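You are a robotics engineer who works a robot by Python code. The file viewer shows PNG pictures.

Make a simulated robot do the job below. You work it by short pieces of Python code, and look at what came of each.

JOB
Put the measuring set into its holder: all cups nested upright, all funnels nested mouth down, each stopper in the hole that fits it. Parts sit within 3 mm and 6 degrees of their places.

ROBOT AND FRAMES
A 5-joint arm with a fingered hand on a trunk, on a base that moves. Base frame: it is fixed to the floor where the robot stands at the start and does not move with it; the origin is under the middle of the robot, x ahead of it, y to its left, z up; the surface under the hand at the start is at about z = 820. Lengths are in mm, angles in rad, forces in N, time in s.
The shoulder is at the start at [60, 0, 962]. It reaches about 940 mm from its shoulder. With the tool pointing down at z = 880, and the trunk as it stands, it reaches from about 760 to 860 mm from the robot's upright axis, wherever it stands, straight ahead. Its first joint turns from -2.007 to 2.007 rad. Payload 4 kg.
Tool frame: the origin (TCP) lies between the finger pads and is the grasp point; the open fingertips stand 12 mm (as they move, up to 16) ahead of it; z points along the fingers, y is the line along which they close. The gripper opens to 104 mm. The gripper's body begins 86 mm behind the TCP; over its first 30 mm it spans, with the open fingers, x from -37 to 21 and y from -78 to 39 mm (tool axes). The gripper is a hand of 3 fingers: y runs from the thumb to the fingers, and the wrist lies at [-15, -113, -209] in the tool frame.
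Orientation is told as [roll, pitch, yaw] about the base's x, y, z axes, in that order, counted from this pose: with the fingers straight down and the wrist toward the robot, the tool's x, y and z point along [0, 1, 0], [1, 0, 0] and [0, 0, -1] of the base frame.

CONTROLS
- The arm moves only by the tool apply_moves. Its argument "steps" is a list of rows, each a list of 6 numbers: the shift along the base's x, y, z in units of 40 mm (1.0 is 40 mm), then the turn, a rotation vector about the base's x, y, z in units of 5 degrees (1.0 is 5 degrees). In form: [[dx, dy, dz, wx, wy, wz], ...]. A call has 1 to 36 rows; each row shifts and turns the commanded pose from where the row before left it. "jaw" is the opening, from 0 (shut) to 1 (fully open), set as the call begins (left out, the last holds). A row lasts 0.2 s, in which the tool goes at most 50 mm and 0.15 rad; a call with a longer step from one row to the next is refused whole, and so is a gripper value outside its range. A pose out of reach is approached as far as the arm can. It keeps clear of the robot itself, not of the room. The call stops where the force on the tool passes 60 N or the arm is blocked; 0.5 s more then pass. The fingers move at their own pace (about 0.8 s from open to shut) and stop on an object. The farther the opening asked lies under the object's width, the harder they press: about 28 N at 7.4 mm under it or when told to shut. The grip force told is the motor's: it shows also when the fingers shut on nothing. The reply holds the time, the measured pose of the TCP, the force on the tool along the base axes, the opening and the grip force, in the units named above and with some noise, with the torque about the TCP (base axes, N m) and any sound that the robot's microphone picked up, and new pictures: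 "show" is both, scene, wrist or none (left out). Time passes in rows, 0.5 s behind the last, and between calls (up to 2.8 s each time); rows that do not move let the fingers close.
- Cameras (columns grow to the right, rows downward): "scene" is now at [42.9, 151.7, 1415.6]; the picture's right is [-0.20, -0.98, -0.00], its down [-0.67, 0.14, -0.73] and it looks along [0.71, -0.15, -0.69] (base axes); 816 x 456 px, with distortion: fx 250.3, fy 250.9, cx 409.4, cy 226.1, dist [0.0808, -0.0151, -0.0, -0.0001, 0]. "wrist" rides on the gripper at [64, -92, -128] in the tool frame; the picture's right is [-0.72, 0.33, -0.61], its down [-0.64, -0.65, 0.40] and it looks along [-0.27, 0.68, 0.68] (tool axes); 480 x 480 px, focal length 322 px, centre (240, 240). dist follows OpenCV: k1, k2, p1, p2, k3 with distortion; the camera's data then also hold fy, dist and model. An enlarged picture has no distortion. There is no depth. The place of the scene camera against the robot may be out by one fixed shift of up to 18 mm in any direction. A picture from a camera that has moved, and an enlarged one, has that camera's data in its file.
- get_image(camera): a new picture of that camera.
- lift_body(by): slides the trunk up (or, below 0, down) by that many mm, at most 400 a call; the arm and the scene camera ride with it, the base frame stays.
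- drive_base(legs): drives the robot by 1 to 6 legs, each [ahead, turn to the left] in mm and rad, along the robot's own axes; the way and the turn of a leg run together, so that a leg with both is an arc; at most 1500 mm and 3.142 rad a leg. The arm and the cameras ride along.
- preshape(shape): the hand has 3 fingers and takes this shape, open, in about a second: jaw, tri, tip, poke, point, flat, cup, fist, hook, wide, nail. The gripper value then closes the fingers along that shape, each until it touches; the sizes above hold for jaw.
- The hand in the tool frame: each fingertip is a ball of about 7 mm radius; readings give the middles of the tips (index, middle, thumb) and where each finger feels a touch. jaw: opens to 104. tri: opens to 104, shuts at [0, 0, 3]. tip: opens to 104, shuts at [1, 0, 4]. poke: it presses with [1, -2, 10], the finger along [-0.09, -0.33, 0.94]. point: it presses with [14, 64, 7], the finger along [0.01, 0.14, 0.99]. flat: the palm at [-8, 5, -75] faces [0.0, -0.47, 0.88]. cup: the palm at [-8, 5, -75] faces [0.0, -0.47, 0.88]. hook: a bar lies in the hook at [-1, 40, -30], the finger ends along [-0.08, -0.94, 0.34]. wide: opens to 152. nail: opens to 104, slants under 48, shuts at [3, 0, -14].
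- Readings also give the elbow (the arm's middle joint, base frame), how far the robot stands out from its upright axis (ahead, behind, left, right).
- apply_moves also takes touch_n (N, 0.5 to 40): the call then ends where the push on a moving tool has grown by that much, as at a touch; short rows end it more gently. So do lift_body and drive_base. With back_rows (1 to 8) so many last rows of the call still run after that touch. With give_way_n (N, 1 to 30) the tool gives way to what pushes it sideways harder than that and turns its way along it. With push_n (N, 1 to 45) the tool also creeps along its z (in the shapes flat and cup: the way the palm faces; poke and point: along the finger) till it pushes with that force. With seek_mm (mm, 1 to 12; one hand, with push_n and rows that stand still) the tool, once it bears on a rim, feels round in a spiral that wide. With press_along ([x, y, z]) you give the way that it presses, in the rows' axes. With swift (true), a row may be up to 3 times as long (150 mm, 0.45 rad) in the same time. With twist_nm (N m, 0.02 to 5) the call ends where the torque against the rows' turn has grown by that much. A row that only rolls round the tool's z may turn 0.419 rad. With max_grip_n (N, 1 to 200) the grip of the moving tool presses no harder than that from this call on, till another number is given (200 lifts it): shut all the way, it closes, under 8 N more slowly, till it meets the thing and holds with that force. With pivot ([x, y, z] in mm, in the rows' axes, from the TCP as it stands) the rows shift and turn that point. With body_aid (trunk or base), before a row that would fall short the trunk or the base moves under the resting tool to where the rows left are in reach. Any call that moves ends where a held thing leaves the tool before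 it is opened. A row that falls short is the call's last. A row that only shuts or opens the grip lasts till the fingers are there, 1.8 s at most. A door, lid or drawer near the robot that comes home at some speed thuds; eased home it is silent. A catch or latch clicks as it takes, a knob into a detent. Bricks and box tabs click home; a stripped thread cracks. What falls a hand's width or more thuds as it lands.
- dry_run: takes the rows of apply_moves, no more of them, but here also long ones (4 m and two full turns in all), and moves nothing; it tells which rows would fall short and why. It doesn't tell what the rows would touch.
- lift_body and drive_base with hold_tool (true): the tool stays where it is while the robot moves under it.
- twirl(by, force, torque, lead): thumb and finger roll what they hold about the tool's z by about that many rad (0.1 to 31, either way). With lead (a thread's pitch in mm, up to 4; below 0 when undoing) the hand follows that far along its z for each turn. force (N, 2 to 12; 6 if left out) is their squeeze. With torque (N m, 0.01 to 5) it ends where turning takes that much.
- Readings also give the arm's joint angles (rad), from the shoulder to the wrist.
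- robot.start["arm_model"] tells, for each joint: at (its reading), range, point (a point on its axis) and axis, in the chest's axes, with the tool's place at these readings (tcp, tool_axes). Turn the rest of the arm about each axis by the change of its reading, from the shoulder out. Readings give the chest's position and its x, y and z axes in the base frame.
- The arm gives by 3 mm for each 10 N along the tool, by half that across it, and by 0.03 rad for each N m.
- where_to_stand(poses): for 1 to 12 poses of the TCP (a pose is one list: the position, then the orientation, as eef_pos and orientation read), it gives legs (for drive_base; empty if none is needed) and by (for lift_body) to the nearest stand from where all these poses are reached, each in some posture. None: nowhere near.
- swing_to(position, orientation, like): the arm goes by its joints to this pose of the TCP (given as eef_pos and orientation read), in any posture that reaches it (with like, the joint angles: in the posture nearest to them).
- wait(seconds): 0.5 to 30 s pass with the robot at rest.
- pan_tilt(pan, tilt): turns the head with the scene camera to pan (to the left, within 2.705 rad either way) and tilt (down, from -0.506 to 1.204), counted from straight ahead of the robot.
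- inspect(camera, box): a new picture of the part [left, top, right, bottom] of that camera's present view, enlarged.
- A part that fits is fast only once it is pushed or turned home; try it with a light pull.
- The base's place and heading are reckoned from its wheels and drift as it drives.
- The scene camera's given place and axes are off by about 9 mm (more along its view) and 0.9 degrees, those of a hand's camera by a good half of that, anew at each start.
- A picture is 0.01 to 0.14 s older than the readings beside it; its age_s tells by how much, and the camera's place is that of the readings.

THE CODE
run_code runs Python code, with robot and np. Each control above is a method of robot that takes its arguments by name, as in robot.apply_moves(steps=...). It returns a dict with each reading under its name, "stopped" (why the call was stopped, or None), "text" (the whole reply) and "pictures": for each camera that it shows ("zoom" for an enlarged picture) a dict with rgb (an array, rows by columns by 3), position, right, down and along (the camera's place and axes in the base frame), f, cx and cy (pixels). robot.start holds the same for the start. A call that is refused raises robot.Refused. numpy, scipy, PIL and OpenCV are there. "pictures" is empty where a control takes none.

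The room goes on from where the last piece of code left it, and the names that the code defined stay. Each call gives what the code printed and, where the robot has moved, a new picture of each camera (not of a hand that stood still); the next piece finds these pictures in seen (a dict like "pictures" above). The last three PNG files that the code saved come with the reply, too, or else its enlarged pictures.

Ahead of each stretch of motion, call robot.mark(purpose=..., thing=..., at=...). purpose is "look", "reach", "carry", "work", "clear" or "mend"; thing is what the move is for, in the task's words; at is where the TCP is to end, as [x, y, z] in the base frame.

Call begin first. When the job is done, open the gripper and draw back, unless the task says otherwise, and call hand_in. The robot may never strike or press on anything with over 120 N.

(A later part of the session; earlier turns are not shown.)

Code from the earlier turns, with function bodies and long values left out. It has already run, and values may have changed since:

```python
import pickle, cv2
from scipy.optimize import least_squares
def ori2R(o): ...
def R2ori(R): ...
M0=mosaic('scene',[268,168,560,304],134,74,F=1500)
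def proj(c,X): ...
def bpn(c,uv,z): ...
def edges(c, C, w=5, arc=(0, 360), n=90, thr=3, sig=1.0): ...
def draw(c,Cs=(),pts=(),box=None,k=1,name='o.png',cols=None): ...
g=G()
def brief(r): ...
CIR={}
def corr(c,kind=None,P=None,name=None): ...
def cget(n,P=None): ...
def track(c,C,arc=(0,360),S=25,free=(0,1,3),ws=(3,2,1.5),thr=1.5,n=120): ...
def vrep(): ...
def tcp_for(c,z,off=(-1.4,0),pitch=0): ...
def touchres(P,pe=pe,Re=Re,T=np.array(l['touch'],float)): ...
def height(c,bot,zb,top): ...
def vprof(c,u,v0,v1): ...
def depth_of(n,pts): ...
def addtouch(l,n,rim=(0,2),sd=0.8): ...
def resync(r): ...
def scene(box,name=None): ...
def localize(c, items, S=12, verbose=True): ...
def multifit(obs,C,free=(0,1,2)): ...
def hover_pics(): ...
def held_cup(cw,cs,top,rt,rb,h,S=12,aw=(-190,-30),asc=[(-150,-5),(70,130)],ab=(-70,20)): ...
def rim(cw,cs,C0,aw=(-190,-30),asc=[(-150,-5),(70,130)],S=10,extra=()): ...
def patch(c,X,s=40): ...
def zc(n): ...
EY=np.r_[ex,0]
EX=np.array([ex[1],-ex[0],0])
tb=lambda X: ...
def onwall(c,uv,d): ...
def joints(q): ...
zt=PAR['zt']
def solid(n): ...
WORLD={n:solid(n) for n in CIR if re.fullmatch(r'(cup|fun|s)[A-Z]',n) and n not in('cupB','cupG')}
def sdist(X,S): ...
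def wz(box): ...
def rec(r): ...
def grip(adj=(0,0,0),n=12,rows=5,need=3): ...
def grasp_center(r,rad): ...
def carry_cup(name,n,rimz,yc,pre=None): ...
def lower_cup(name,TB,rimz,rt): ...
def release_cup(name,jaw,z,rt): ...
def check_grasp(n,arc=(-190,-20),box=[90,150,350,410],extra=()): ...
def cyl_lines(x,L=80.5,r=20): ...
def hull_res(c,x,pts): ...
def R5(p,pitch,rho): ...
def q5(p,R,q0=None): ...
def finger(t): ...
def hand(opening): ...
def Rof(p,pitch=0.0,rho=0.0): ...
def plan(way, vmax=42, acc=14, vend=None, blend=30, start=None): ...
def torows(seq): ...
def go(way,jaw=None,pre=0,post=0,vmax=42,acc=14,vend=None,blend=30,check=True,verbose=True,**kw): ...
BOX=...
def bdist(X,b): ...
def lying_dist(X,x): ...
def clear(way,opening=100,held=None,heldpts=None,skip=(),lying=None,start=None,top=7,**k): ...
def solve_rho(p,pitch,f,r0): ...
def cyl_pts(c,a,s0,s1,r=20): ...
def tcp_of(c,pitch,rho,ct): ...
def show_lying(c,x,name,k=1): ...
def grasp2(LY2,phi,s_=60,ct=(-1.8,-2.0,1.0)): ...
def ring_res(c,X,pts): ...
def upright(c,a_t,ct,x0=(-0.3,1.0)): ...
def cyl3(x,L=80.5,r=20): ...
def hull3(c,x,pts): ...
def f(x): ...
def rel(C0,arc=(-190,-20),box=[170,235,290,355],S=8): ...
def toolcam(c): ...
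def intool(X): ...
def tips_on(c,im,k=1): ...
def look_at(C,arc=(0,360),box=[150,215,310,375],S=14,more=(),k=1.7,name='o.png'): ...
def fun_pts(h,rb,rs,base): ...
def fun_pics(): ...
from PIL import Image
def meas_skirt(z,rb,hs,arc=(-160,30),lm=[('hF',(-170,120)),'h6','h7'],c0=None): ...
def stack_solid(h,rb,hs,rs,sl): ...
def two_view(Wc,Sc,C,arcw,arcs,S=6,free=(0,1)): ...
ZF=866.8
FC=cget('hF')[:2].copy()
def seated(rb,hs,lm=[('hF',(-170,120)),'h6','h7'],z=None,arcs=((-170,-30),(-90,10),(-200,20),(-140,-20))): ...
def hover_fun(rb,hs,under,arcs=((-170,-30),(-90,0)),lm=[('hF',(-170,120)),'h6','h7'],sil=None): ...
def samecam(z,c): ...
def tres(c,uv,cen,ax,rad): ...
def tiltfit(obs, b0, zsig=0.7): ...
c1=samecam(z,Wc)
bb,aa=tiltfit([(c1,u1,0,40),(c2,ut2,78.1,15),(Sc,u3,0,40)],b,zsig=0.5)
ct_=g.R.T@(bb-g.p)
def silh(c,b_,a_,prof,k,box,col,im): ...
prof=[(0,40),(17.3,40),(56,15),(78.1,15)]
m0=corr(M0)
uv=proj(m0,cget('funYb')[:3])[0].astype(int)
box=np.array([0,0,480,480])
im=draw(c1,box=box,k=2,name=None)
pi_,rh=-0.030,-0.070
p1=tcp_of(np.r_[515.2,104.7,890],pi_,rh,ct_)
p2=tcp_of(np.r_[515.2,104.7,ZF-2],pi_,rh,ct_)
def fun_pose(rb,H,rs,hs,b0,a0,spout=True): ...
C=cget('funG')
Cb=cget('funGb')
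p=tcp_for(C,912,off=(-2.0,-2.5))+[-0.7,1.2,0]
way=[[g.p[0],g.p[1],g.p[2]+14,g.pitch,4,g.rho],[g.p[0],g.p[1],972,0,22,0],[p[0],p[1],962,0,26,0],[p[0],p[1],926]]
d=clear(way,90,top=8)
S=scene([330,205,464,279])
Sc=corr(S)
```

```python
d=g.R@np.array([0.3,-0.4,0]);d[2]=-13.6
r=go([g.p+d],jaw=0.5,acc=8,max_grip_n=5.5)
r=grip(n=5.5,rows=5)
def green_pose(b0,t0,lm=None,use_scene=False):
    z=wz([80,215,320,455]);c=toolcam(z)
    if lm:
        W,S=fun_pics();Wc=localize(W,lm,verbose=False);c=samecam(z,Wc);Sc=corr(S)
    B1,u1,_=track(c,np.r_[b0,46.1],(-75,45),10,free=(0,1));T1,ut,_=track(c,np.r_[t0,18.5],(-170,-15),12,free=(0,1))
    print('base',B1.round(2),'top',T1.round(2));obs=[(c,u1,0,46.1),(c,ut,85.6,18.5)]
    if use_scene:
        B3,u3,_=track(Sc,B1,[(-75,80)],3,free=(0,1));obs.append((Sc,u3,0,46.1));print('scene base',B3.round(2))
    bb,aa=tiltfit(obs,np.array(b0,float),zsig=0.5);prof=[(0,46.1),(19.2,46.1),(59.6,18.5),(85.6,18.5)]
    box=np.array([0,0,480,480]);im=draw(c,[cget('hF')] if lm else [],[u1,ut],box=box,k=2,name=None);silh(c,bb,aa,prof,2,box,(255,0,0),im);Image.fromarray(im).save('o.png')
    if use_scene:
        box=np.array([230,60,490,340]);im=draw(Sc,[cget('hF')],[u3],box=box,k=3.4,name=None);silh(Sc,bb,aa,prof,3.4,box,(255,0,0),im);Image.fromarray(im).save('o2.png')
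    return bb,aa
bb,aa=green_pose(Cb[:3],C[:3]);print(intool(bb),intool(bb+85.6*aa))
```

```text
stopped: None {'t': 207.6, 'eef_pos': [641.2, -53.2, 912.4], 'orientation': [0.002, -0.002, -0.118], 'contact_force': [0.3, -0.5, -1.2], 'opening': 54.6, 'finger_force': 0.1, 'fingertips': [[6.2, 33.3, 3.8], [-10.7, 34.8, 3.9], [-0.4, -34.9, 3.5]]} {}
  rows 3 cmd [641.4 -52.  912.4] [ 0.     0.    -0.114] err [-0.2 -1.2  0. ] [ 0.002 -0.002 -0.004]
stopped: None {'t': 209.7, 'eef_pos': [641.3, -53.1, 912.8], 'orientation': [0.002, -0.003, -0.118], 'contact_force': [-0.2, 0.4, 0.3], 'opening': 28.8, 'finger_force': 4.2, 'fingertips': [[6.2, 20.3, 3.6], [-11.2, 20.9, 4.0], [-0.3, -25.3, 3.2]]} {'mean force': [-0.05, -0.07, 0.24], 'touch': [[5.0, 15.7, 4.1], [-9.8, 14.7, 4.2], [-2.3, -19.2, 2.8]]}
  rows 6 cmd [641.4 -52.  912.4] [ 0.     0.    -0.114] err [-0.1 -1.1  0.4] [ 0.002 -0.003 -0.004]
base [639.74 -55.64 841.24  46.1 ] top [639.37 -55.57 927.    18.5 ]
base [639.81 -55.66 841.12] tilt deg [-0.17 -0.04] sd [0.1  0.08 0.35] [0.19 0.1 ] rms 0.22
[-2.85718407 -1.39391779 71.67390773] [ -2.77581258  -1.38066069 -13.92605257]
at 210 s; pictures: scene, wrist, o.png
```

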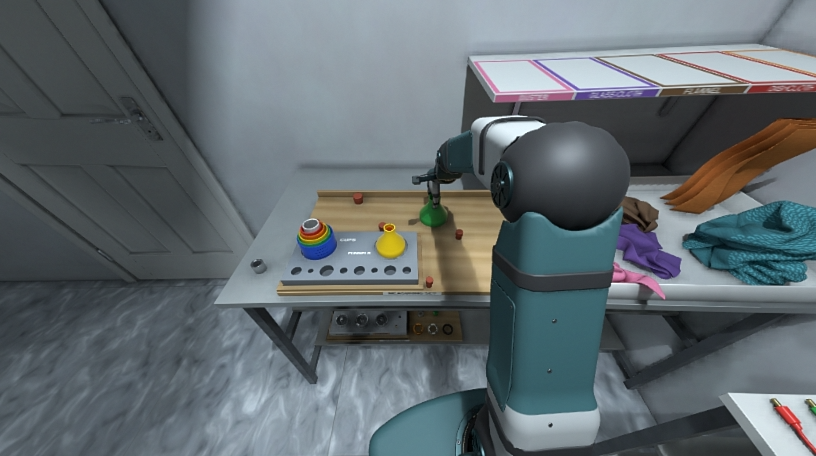

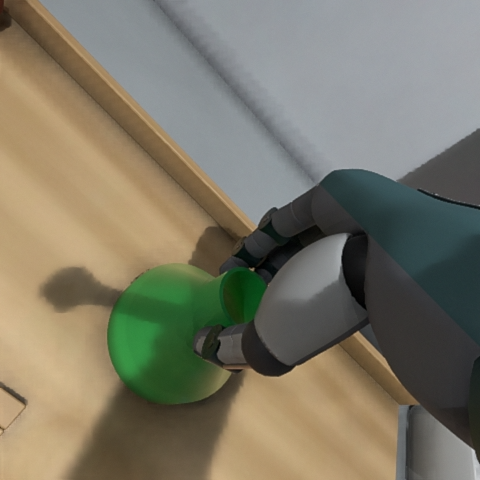

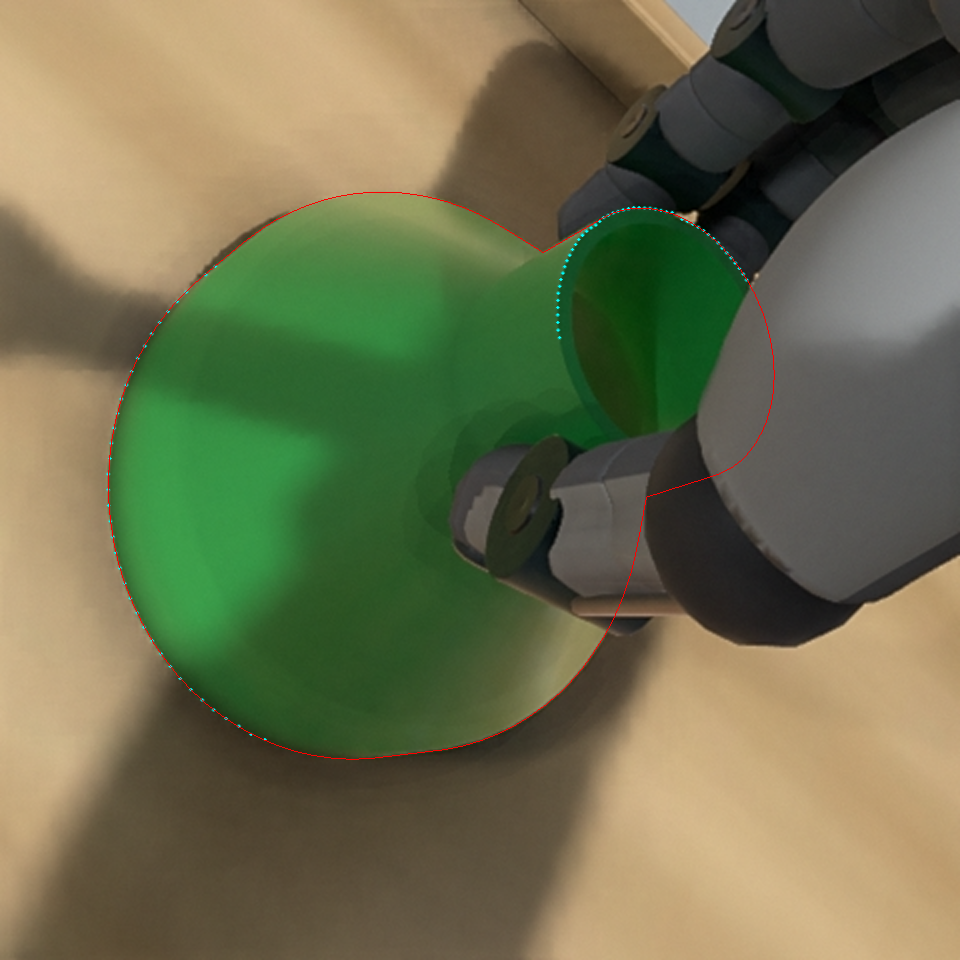

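```python
r=robot.wait(seconds=0.5);rec(r);brief(r);print(r['text'])
```

```text
stopped: None {'t': 210.2, 'eef_pos': [641.3, -53.1, 912.7], 'orientation': [0.002, -0.003, -0.118], 'contact_force': [-0.3, 0.4, 0.1], 'opening': 28.8, 'finger_force': 4.1, 'fingertips': [[6.2, 20.3, 3.6], [-11.2, 20.9, 4.0], [-0.3, -25.3, 3.2]]} {'mean force': [-0.29, 0.07, 0.14], 'touch': [[4.6, 15.7, 4.2], [-11.0, 15.1, 3.8], [-2.3, -20.4, 3.5]]}
t: 210.2
eef_pos: [641.3, -53.1, 912.7]
orientation: [0.002, -0.003, -0.118]
contact_force: [-0.3, 0.4, 0.1]
mean force: [-0.29, 0.07, 0.14]
ft_torque: [0.02, -0.02, 0.03]
opening: 28.8
finger_force: 4.1
shape: jaw
fingertips: [[6.2, 20.3, 3.6], [-11.2, 20.9, 4.0], [-0.3, -25.3, 3.2]]
touch: [[4.6, 15.7, 4.2], [-11.0, 15.1, 3.8], [-2.3, -20.4, 3.5]]
joint angles: [0.117, 0.333, 0.0, 1.772, 0.0, 0.389, 0.002]
elbow: [204.6, -15.2, 1269.8]
trunk travel left (down, up): [-475.0, 515.0]
robot x, y, heading: [0.3, -1.4, -0.0]
stands out: [701.0, 286.0, 326.0, 326.0]
chest position: [0.6, 0.1, 961.9]
chest axes: [[1.0, 0.0, 0.0], [0.0, 1.0, -0.0001], [0.0, 0.0001, 1.0]]
head pan, tilt: [-0.202, 0.757]
at 210 s; pictures: scene, wrist
```

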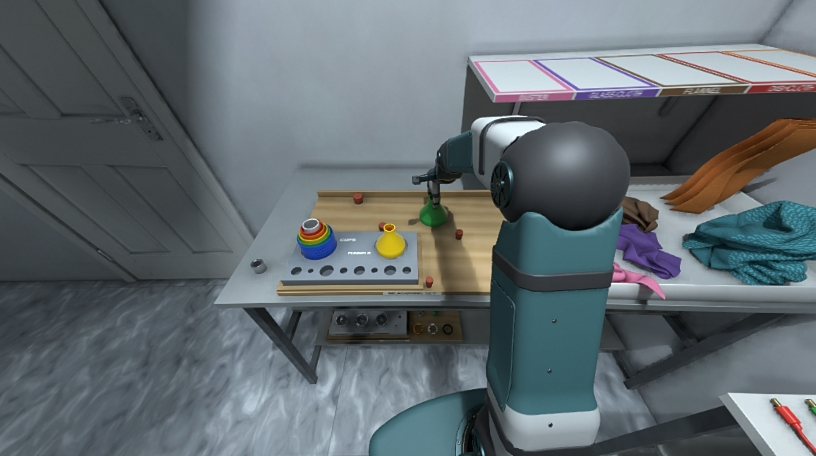

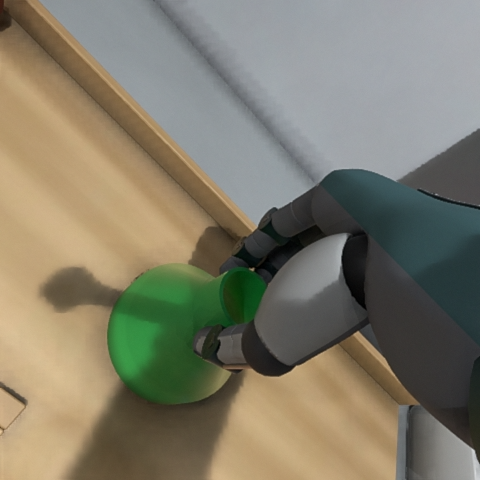

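```python
WORLD.pop('funG',None)
bt0,tt0=intool(bb),intool(bb+85.6*aa)
robot.mark(purpose='carry',thing='green funnel',at=[517.0,107.0,float(ZF+71.5)])
r=go([g.p+[-1,1,22]],acc=7,max_grip_n=4.5)
def pred(bt):
    l=g.log[-1];return np.array(l['eef_pos'])+ori2R(l['orientation'])@bt
bb,aa=green_pose(pred(bt0),pred(tt0));print(intool(bb),intool(bb+85.6*aa))
```

```text
stopped: None {'t': 211.4, 'eef_pos': [641.4, -52.7, 935.9], 'orientation': [0.002, -0.002, -0.118], 'contact_force': [0.8, 0.6, -1.0], 'opening': 29.1, 'finger_force': 3.5, 'fingertips': [[5.7, 20.1, 3.5], [-11.2, 20.9, 4.0], [-0.3, -25.7, 2.4]]} {'touch': [[4.9, 14.8, 3.3], [-9.1, 15.4, 3.6], [-0.8, -20.6, 3.3]]}
  rows 4 cmd [640.4 -51.  934.4] [ 0.     0.    -0.113] err [ 1.  -1.7  1.5] [ 0.002 -0.002 -0.005]
base [638.73 -55.06 864.32  46.1 ] top [639.39 -54.9  949.92  18.5 ]
base [638.63 -55.08 864.16] tilt deg [0.65 0.05] sd [0.09 0.08 0.36] [0.19 0.1 ] rms 0.18
[-2.82894528 -2.61097122 71.72661664] [ -2.47097551  -1.4771933  -13.86512599]
at 211 s; pictures: scene, wrist, o.png
```

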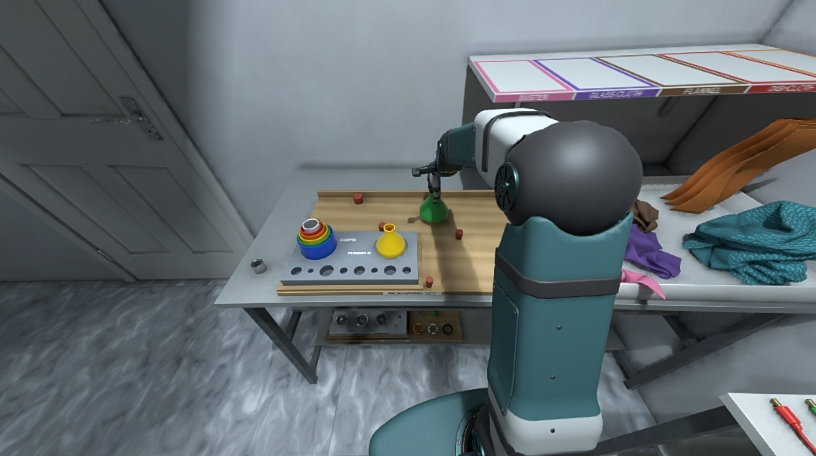

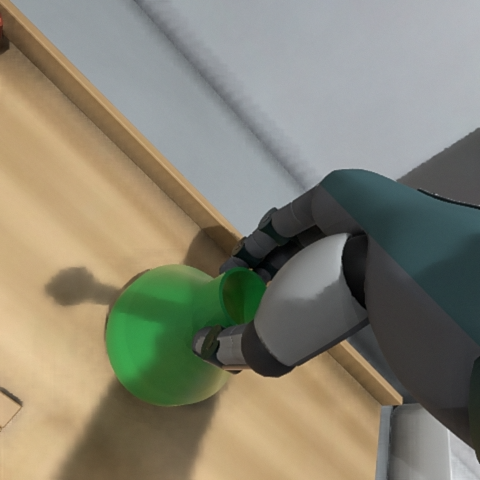

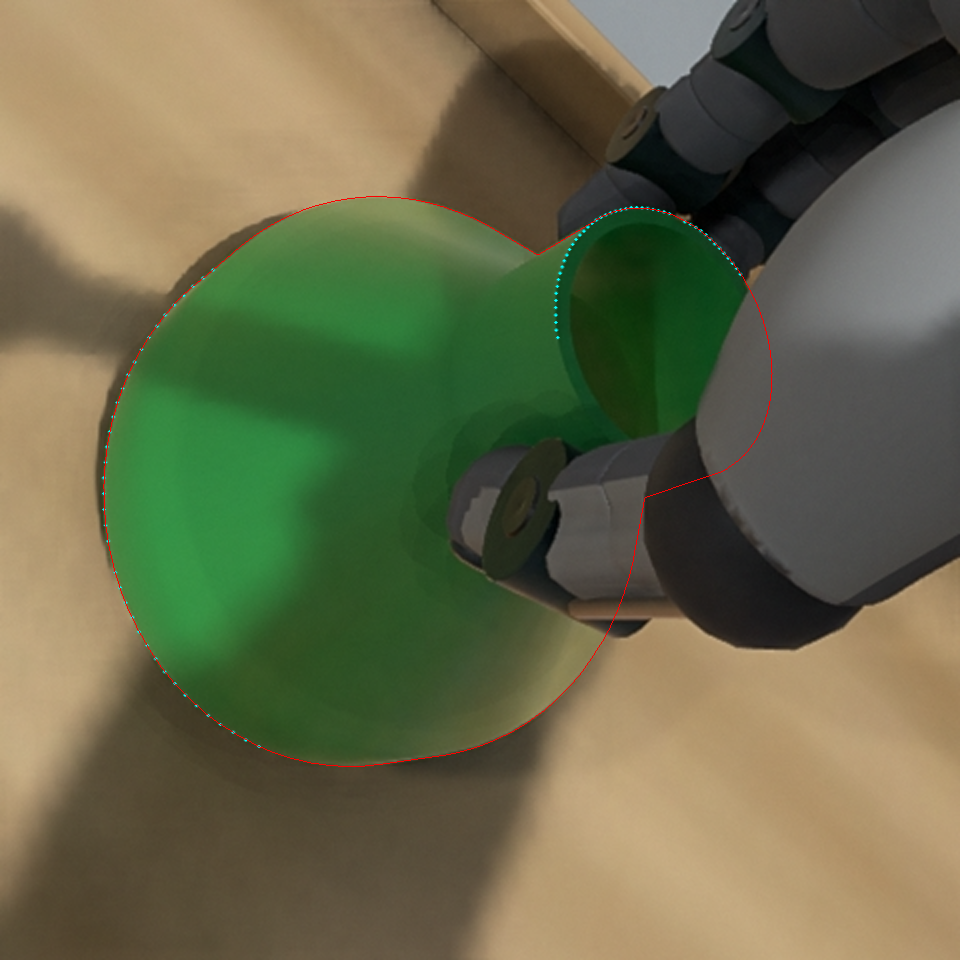

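```python
base_t=intool(bb);top_t=intool(bb+85.6*aa)
pt=tcp_for(FC+[-0.8,1.3],903+71.7,off=top_t[:2])
way=[[g.p[0]-10,g.p[1]+10,985,0,26],[pt[0]+62,pt[1]-66,1030,0,36],[pt[0],pt[1],1030,0,14],list(pt)]
hp=fun_pts(85.6,46.1,18.5,base_t);hp=hp[np.hypot(*(hp[:,:2]-base_t[:2]).T)>43]
d=clear(way,30,heldpts=hp,vmax=30,acc=9,top=9)
assert d>7
r=go(way,vmax=30,acc=9,max_grip_n=5)
bb,aa=green_pose(pred(base_t),pred(top_t),lm=[('hF',(-120,60)),'h6','h7'],use_scene=True);print(intool(bb),intool(bb+85.6*aa))
```

```text
clearance {'held/stack': 13.2, 'tip/stack': 20.5, 'held/tray': 21.1, 'held/holder': 32.4, 'held/strip': 44.9, 'held/sC': 50.3, 'held/sD': 60.5, 'held/lip': 66.9, 'tip/tray': 82.0} rows 14 joint margin [1.75 0.25 0.5  1.36 3.  ]
stopped: None {'t': 214.6, 'eef_pos': [515.9, 107.8, 975.2], 'orientation': [0.005, 0.003, 0.191], 'contact_force': [-0.4, -0.9, -0.2], 'opening': 29.7, 'finger_force': 3.3, 'fingertips': [[7.5, 21.1, 4.2], [-11.2, 20.9, 4.0], [0.9, -25.0, 3.9]]} {'touch': [[5.4, 16.7, 3.5], [-9.0, 15.4, 3.3], [-0.6, -18.5, 3.1]]}
  rows 14 cmd [515.2 108.7 974.7] [0.    0.    0.203] err [ 0.7 -0.9  0.5] [ 0.004  0.004 -0.012]
base [514.04 106.32 903.47  46.1 ] top [515.61 104.22 989.06  18.5 ]
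scene base [514.34 105.57 903.47  46.1 ]
base [513.63 106.31 903.5 ] tilt deg [ 1.14 -1.31] sd [0.09 0.06 0.21] [0.13 0.06] rms 0.49
[-1.39101607 -2.29770819 71.69705726] [ -3.20459812  -1.25831515 -13.87741664]
at 215 s; pictures: scene, wrist, o.png, o2.png
```

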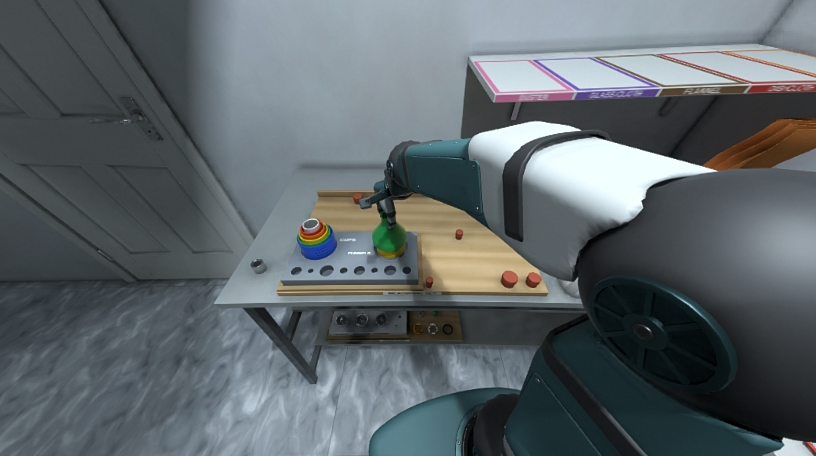

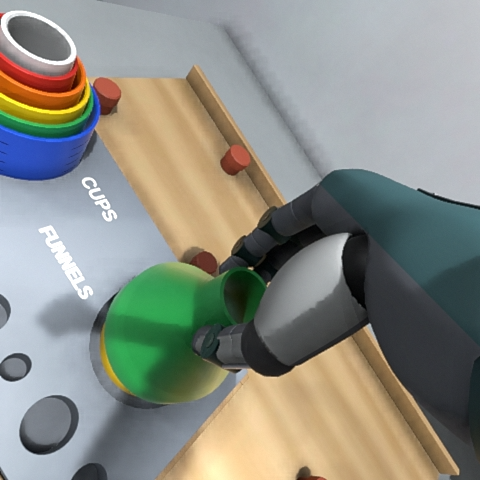

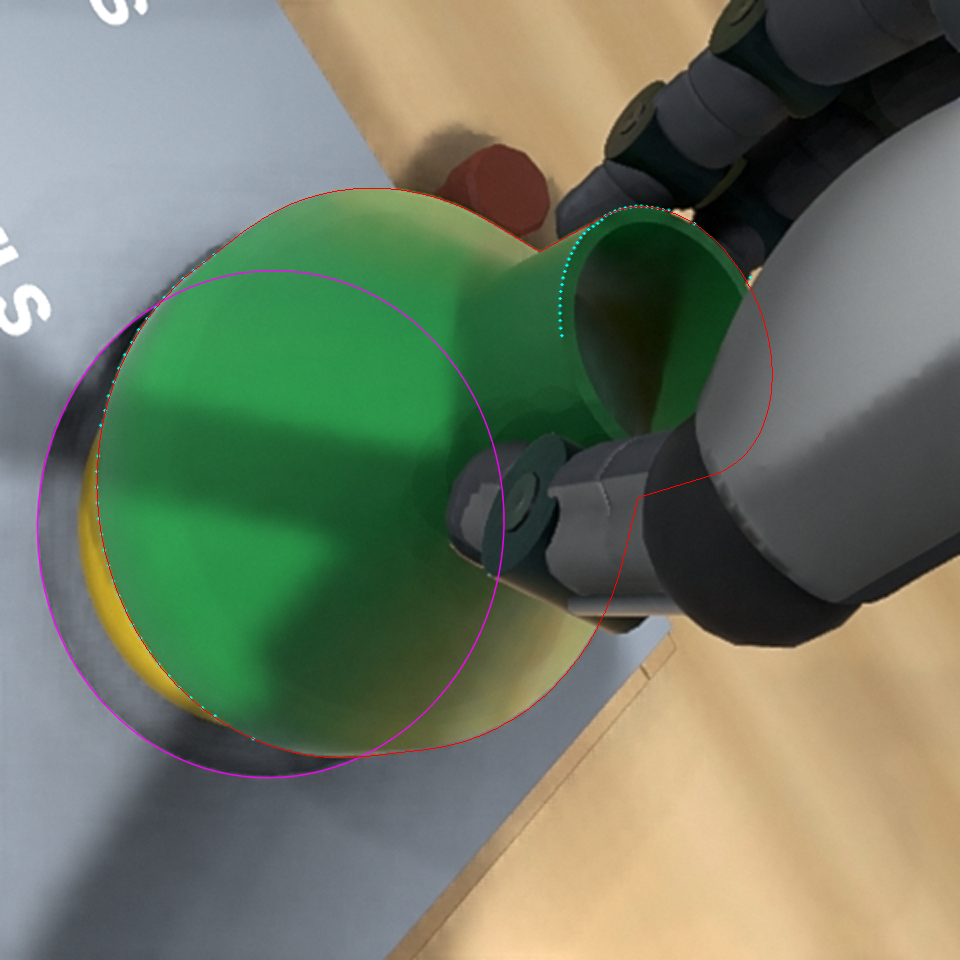

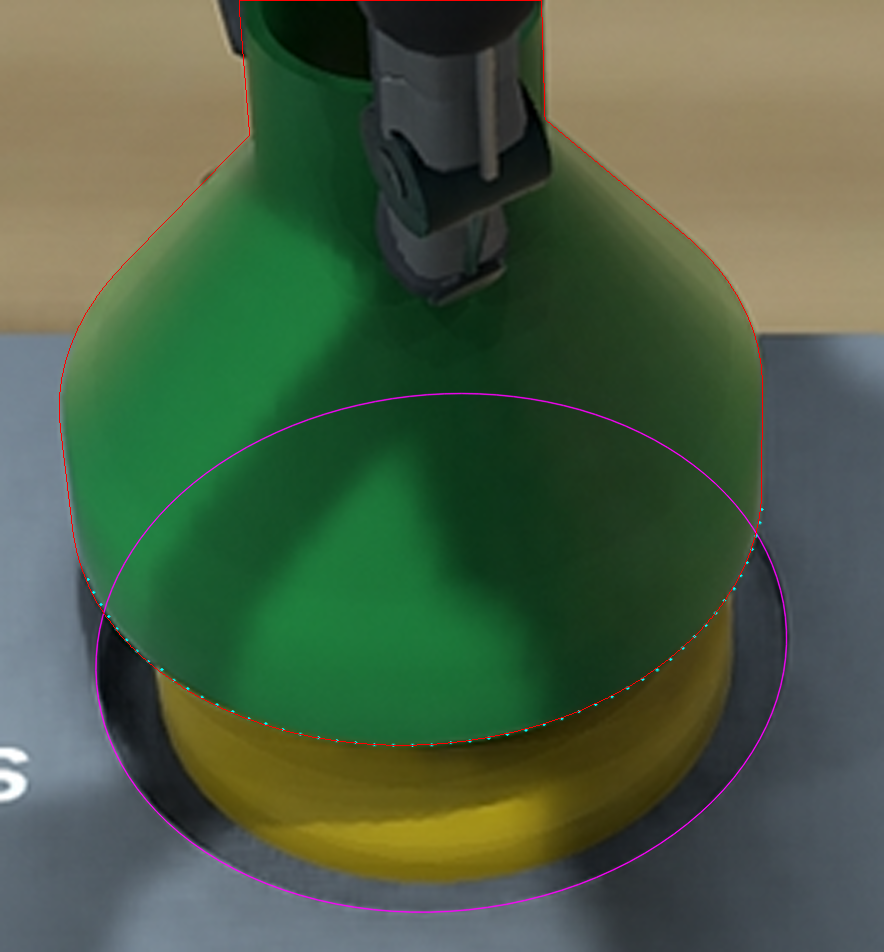

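```python
a_t=g.R.T@aa;ct_=g.R.T@(bb-g.p)
_,pi_,rh=upright(np.r_[515.0,104.7,ZF],a_t,ct_,x0=(0,0));print(pi_,rh)
p1=tcp_of(np.r_[515.0,104.8,891],pi_,rh,ct_);p2=tcp_of(np.r_[515.0,104.8,ZF-2.0],pi_,rh,ct_)
r=go([[*p1,pi_,3,rh],[*p2,pi_,3,rh]],touch_n=2.2,acc=5,vmax=8,vend=2)
base_t=np.array([-1.4,-2.3,71.7]);top_t=np.array([-3.2,-1.3,-13.9])
print(pred(base_t))
bb,aa=green_pose(pred(base_t),pred(top_t),lm=['h5','h6','h7'],use_scene=True);print(intool(bb),intool(bb+85.6*aa))
```

```text
-0.015289858736779387 -0.04294631695551244
stopped: stopped in row 8: the force on the tool changed by as much as was asked; the commanded pose now lies on the row's line, as far along as the tool got {'t': 217.3, 'eef_pos': [516.7, 107.9, 937.5], 'orientation': [-0.023, -0.012, 0.232], 'contact_force': [0.6, -0.1, 0.3], 'opening': 30.0, 'finger_force': 4.2, 'fingertips': [[7.0, 19.9, 3.8], [-11.2, 20.9, 4.0], [0.9, -25.0, 3.9]]} {'touch': [[5.5, 16.8, 3.9], [-8.8, 15.9, 3.3], [-0.5, -19.5, 2.6]]}
  rows 8 cmd [515.  108.8 937.5] [-0.026 -0.015  0.24 ] err [ 1.7 -0.9  0. ] [ 0.003  0.004 -0.008]
[515.99945657 104.60198485 865.82872029]
base [515.94 105.96 865.83  46.1 ] top [516.76 104.52 951.45  18.5 ]
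scene base [517.49 104.75 865.83  46.1 ]
base [514.86 106.05 869.56] tilt deg [-1.13 -0.56] sd [0.16 0.11 0.41] [0.21 0.1 ] rms 1.53
[ 0.18176089 -3.03367297 67.92079403] [ -2.20801345  -3.84352246 -17.64200819]
at 217 s; pictures: scene, wrist, o.png, o2.png
```

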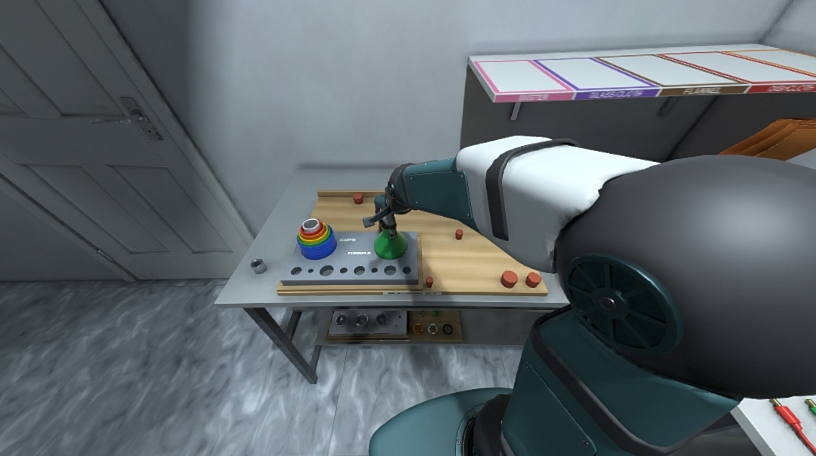

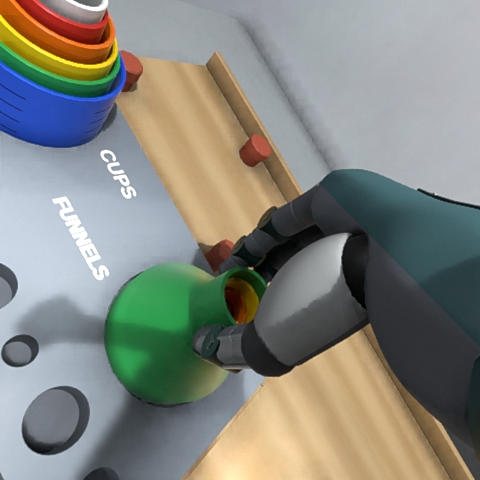

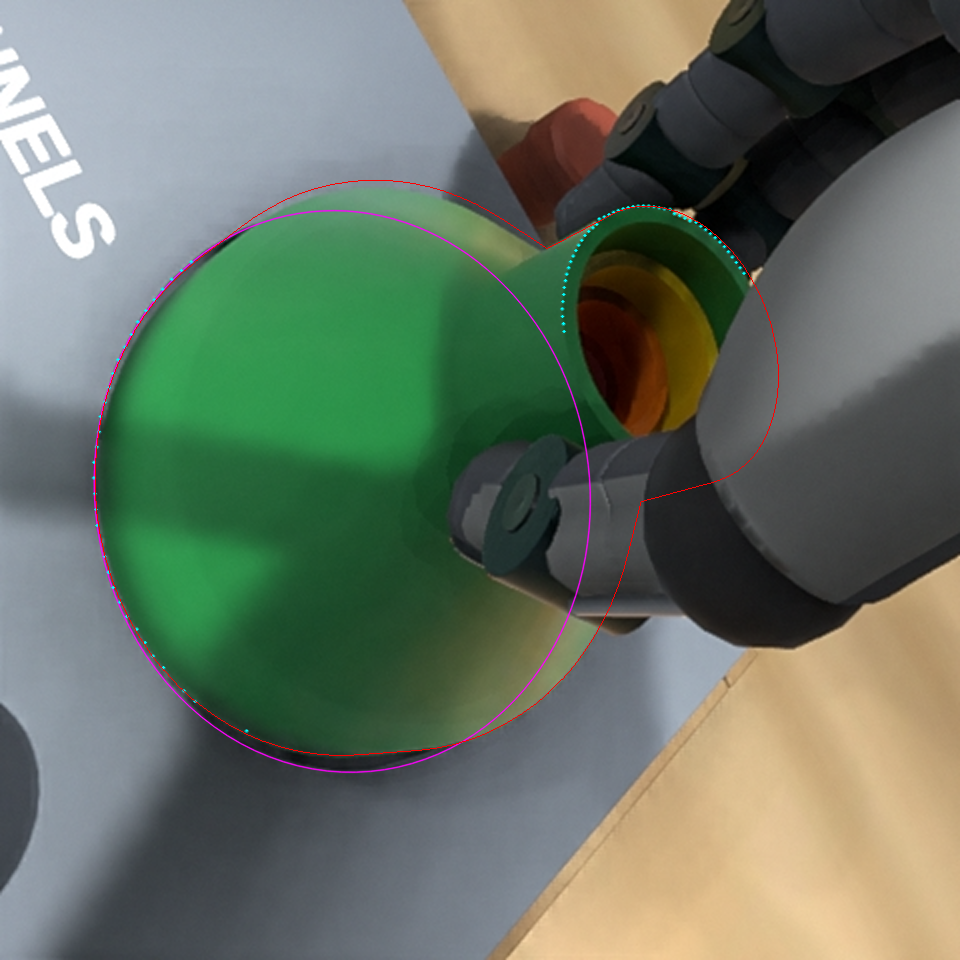

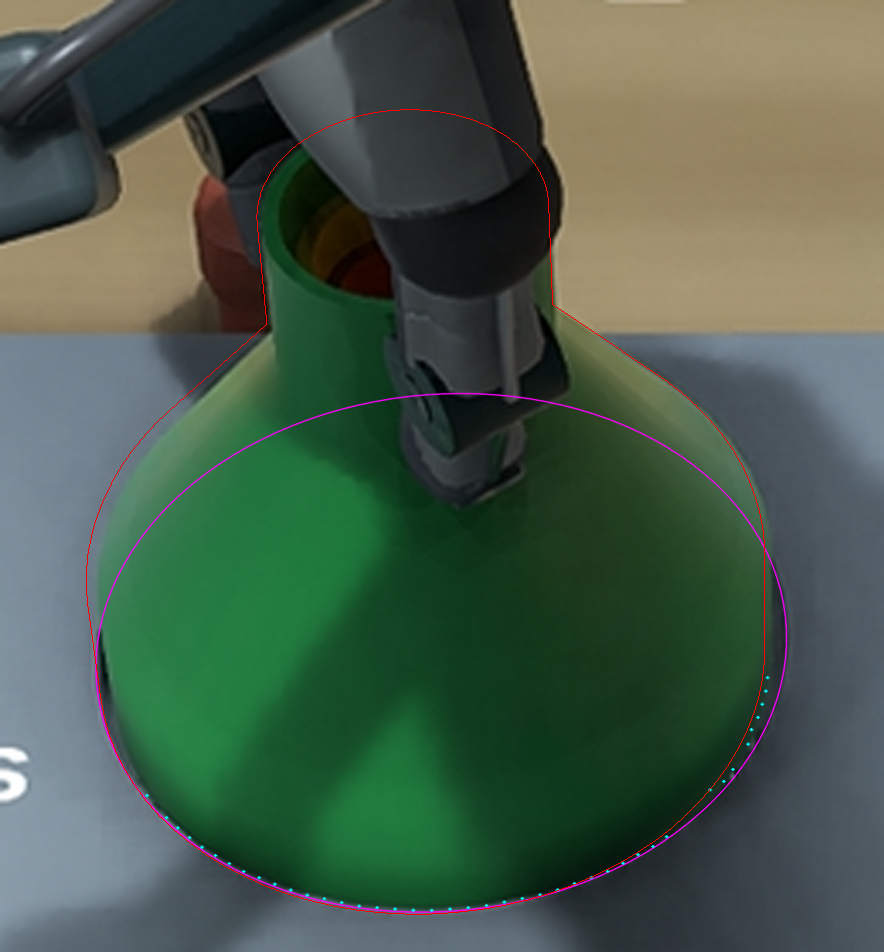

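```python
S=scene([415,220,549,294]);Sc=corr(S)
ims=[]
for n in['sF','sD','sG','sH','sE']:
    C=cget(n);uv=proj(Sc,np.r_[C[:2],zt+14])[0];print(n,C.round(2),uv.round())
    box=[uv[0]-50,uv[1]-55,uv[0]+50,uv[1]+55]
    if box[0]<0 or box[1]<0 or box[2]>S['rgb'].shape[1] or box[3]>S['rgb'].shape[0]: continue
    a=draw(Sc,[],box=box,k=4,name=None)
    ims.append(cv2.resize(a,(400,440)))
Image.fromarray(np.hstack(ims)).save('o.png')
z=wz([225,115,295,185]);Image.fromarray(cv2.resize(z['rgb'],(900,900),interpolation=cv2.INTER_CUBIC)).save('o2.png')
print([n for n in CIR if n[0]=='s'])
for n in['sF','sG','sH']:
    p=tcp_for(cget(n),867,off=(-2,-3));print(n,robot.where_to_stand(poses=[[*map(float,p),*map(float,R2ori(Rof(p)))]])['text'])
```

```text
sF [387.17  26.15 869.54   9.31] [ 88. 373.]
sD [ 531.75 -106.15  869.54   10.73] [267.  89.]
sG [ 356.   -174.24  869.54   18.1 ] [557. 352.]
sH [ 342.46 -231.27  869.54   15.15] [694. 354.]
sE [ 495.27 -284.59  869.54    7.81] [626.  87.]
['sA', 'sB', 'sC', 'sD', 'sE', 'sF', 'sG', 'sH']
sF legs: [[-75.0, 0.0]]
by: 0.0
sG legs: []
by: 300.0
sH legs: []
by: 0.0
at 217 s; pictures: scene, wrist, o.png, o2.png
```

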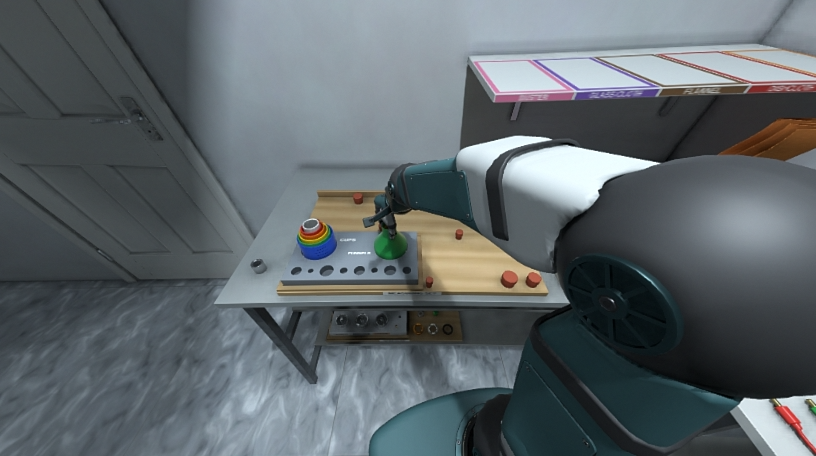

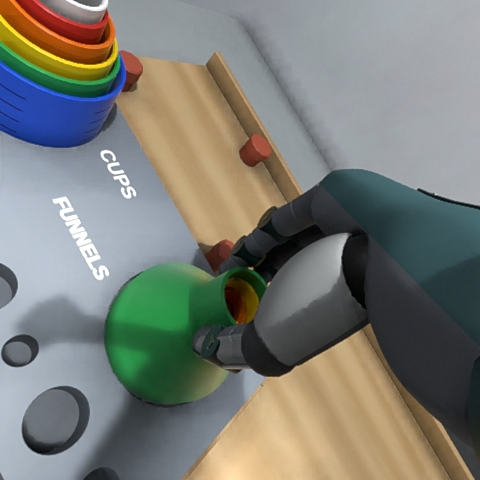

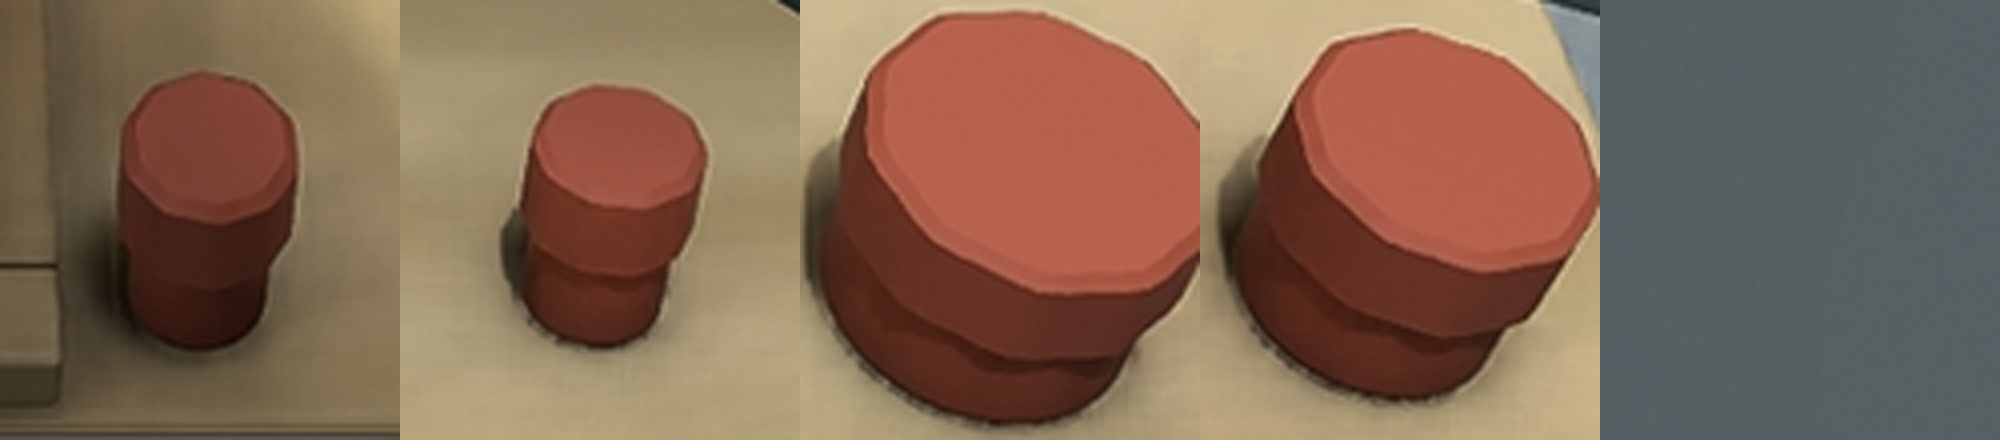

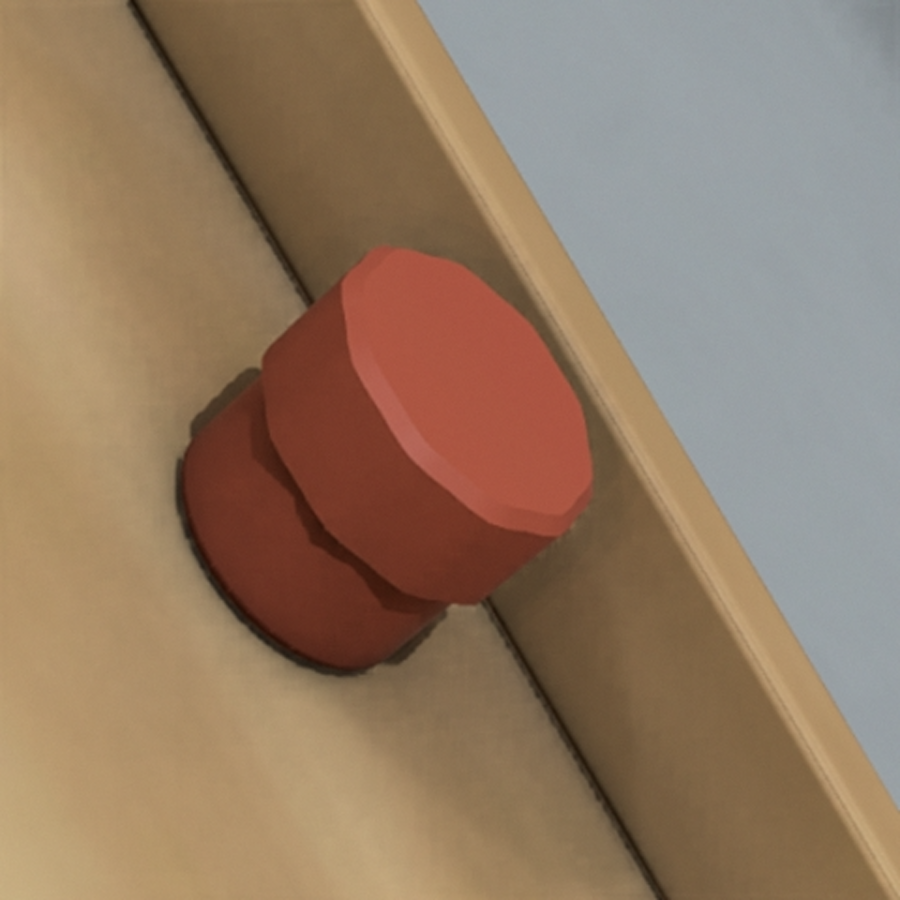

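```python
WORLD['stack']=stack_solid(85.6,46.1,19.2,18.5,26)
PAIR=dict(sE='h2',sF='h6',sD='h4',sC='h8',sA='h1',sH='h5',sB='h7',sG='h3')
def stat(p,pitch,rho,opening,names=None,skip=()):
    HP,HR,HN=hand(opening);F=HP@Rof(p,pitch,rho).T+p;out={}
    for n,S_ in WORLD.items():
        if n in skip: continue
        d=sdist(F,S_)-HR;i=d.argmin();out[HN[i]+'/'+n]=round(float(d[i]),1)
    for n,B in BOX.items():
        if n in skip: continue
        d=bdist(F,B)-HR;i=d.argmin();out[HN[i]+'/'+n]=round(float(d[i]),1)
    return dict(sorted(out.items(),key=lambda x:x[1])[:3])
for s,h in PAIR.items():
    C=cget(s);H=cget(h);op=2*C[3]-5
    p=tcp_for(C,868.5,off=(-2.3,-2));q=tcp_for(H,868.5+14.2,off=(-2.3,-2))
    print(s,round(C[3],1),'pick',stat(p,0,0,op+14,skip=(s,'tray')),'\n    place',h,stat(q,0,0,op,skip=('holder',s)),'open',stat(q,0,0,op+10,skip=('holder',s)))
print(np.round([np.r_[p,r] for p,r in finger(20)],1))
```

```text
sE 7.8 pick {'finger/bin': -2.4, 'thumb/sH': 101.3, 'thumb/sG': 108.9} 
    place h2 {'finger/nest': 3.4, 'tip/strip': 21.3, 'tip/tray': 30.3} open {'finger/nest': 1.0, 'tip/strip': 21.3, 'tip/tray': 30.3}
sF 9.3 pick {'finger/holder': 6.8, 'tip/strip': 7.2, 'finger/stack': 61.1} 
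    place h6 {'finger/stack': 18.8, 'tip/strip': 21.3, 'tip/tray': 30.3} open {'finger/stack': 16.9, 'tip/strip': 21.3, 'tip/tray': 30.3}
sD 10.7 pick {'tip/strip': 101.6, 'cam/stack': 104.2, 'tip/holder': 116.2} 
    place h4 {'tip/strip': 21.3, 'finger/nest': 29.4, 'tip/tray': 30.3} open {'tip/strip': 21.3, 'finger/nest': 24.7, 'tip/tray': 30.3}
sC 12.2 pick {'tip/holder': 1.6, 'thumb/stack': 4.0, 'tip/strip': 7.9} 
    place h8 {'finger/stack': 14.0, 'tip/strip': 21.3, 'tip/tray': 30.3} open {'finger/stack': 8.9, 'tip/strip': 21.3, 'tip/tray': 30.3}
sA 13.7 pick {'thumb/nest': 5.0, 'tip/strip': 10.7, 'thumb/holder': 13.0} 
    place h1 {'tip/strip': 21.3, 'finger/nest': 22.9, 'tip/tray': 30.3} open {'tip/strip': 21.3, 'finger/nest': 23.5, 'tip/tray': 30.3}
sH 15.1 pick {'finger/bin': 12.4, 'tip/sG': 24.6, 'finger/sE': 108.5} 
    place h5 {'tip/strip': 21.3, 'tip/tray': 30.3, 'tip/stack': 48.4} open {'tip/strip': 21.3, 'tip/tray': 30.3, 'tip/stack': 48.6}
sB 16.6 pick {'tip/lip': -9.9, 'cam/nest': 93.6, 'thumb/sC': 115.3} 
    place h7 {'finger/stack': -0.8, 'tip/strip': 21.3, 'tip/tray': 30.3} open {'finger/stack': -4.1, 'tip/strip': 21.3, 'tip/tray': 30.3}
sG 18.1 pick {'tip/sH': 26.2, 'finger/bin': 75.5, 'finger/sE': 121.1} 
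    place h3 {'finger/nest': -3.2, 'tip/strip': 21.3, 'tip/tray': 30.3} open {'finger/nest': -6.5, 'tip/strip': 21.3, 'tip/tray': 30.3}
[[ 20.    4.    6.8]
 [ 27.7  -8.9   7.5]
 [ 31.  -21.4   7.5]
 [ 34.3 -34.    9. ]
 [ 33.7 -58.    9.5]
 [ 33.  -82.   10. ]]
at 217 s; pictures: none, as the robot has not moved
```

```python
for l in g.log:
    if 142<l['t']<156: print(l['t'],l.get('shape'),l['eef_pos'],l['opening'],l['finger_force'],l['fingertips'],l.get('touch'))
W,S=fun_pics();Wc=localize(W,['h5','h6','h7'])
z=samecam(wz([225,115,295,185]),Wc)
def polyfit(c,C,arc=(90,270),S=20,zc=1.0,show=None,k=2):
    # twelve-sided outline of the head's upper edge (under the chamfer); arc 180 = far side
    D=np.array(C,float);D[2]=zs-zc
    D,uv,e=track(c,D,arc,S,free=(0,1),ws=(5,3),n=240)
    w=max(2.0,0.45*c['f']/np.linalg.norm(D[:3]-c['position']))
    uv=edges(c,D,w,arc,300,1.0);X=bpn(c,uv,D[2])[:,:2]
    best=None
    for ph in np.radians(np.arange(0,30,3)):
        def f(x):
            d=X-x[:2];a=(np.arctan2(d[:,1],d[:,0])-x[3]+np.pi/12)%(np.pi/6)-np.pi/12;return np.hypot(*d.T)*np.cos(a)-x[2]
        s=least_squares(f,[D[0],D[1],D[3]*0.985,ph],loss='cauchy',f_scale=0.08)
        if best is None or s.cost<best.cost: best=s
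    return best.x,np.sqrt(np.median(best.fun**2)),uv
def poly(x,z,ap=None):
    th=x[3]+np.pi/12+np.arange(13)*np.pi/6;R=(ap or x[2])/np.cos(np.pi/12);return np.c_[x[0]+R*np.cos(th),x[1]+R*np.sin(th),np.full(13,z)]
def drawstop(c,x,ztop,box=None,k=2,pts=(),rp=None,Cs=()):
    im=draw(c,[np.r_[x[:2],ztop-28,rp or x[2]-1.7],*Cs],pts,box=box,k=k,name=None);o=np.array([max(int(box[0]),0),max(int(box[1]),0)]) if box is not None else np.zeros(2)
    for zz,ap in((ztop,x[2]-1),(ztop-1,None),(ztop-13,None)):
        cv2.polylines(im,[(((proj(c,poly(x,zz,ap))-o+0.5)*k-0.5)*16).astype(np.int32)],True,(0,255,0),1,cv2.LINE_AA,4)
    return im
x,e,uv=polyfit(z,cget('sB'),arc=(-80,80));print(x[:3],np.degrees(x[3])%30,e,zs)
Image.fromarray(drawstop(z,x,zs,pts=[uv],k=2)).save('o.png')
for q,zz in(((130,0),zt),((310,303),zt),((487,600),zt),((662,899),zt),((357,0),zt+26),((899,822),zt+26),((418,0),zt+26),((899,735),zt+26)):
    P_=bpn(z,(np.array(q)+0.5)*z['rgb'].shape[0]/900-0.5,zz)[0];print(q,(P_@EX).round(1),(P_@EY).round(1))
print('sB table',x[:2]@EX[:2],x[:2]@EY[:2])
```

```text
145.7 jaw [609.9, -164.7, 920.9] 56.8 0.1 [[5.7, 36.1, 2.9], [-11.1, 36.1, 4.0], [0.0, -35.7, 2.4]] None
146.6 tip [609.7, -164.3, 921.2] 103.3 0.1 [[0.6, 58.7, 3.2], [-9.0, -3.4, -44.9], [0.6, -59.0, 2.1]] None
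148.3 tip [608.1, -162.5, 890.9] 30.5 0.2 [[-0.6, 19.9, 3.8], [-8.8, -3.8, -47.7], [0.1, -22.7, 2.1]] None
150.5 tip [608.1, -162.6, 891.2] 0.0 2.9 [[2.3, 2.8, 3.9], [-8.6, -3.9, -52.9], [-1.0, -16.1, 3.3]] [[2.6, -2.1, 3.9], None, [0.4, -11.3, 3.7]]
152.0 tip [609.3, -162.0, 896.2] 0.0 2.4 [[2.3, 2.8, 3.9], [-8.6, -3.9, -52.9], [-1.0, -16.1, 3.3]] [[2.7, -2.5, 4.3], None, [1.0, -10.9, 3.6]]
154.5 tip [546.2, 18.8, 933.5] 0.0 4.0 [[1.8, 0.5, 2.7], [-8.8, -3.5, -54.7], [0.1, -8.7, 2.7]] None
155.4 jaw [546.5, 17.5, 932.2] 94.8 0.1 [[4.3, 56.6, 3.8], [-11.0, 50.1, 5.6], [0.2, -54.8, 2.6]] None
   lm h5 [ 0.4 -0.7  0.   0.2] 40 0.13
   lm h6 [ 0.6 -0.9  0.   0. ] 112 0.11
   lm h7 [ 0.7 -0.9  0.   0. ] 120 0.25
   pose corr [-0.74 -0.27 -0.44] [-0.0003 -0.0003  0.001 ]
Traceback (most recent call last):
  File "code137", line 26, in <module>
    x,e,uv=polyfit(z,cget('sB'),arc=(-80,80));print(x[:3],np.degrees(x[3])%30,e,zs)
           ~~~~~~~^^^^^^^^^^^^^^^^^^^^^^^^^^^
  File "code137", line 8, in polyfit
    D=np.array(C,float);D[2]=zs-zc
                             ^^
NameError: name 'zs' is not defined
at 217 s; pictures: 753_zoom.png, 754_zoom.png, 755_zoom.png
```

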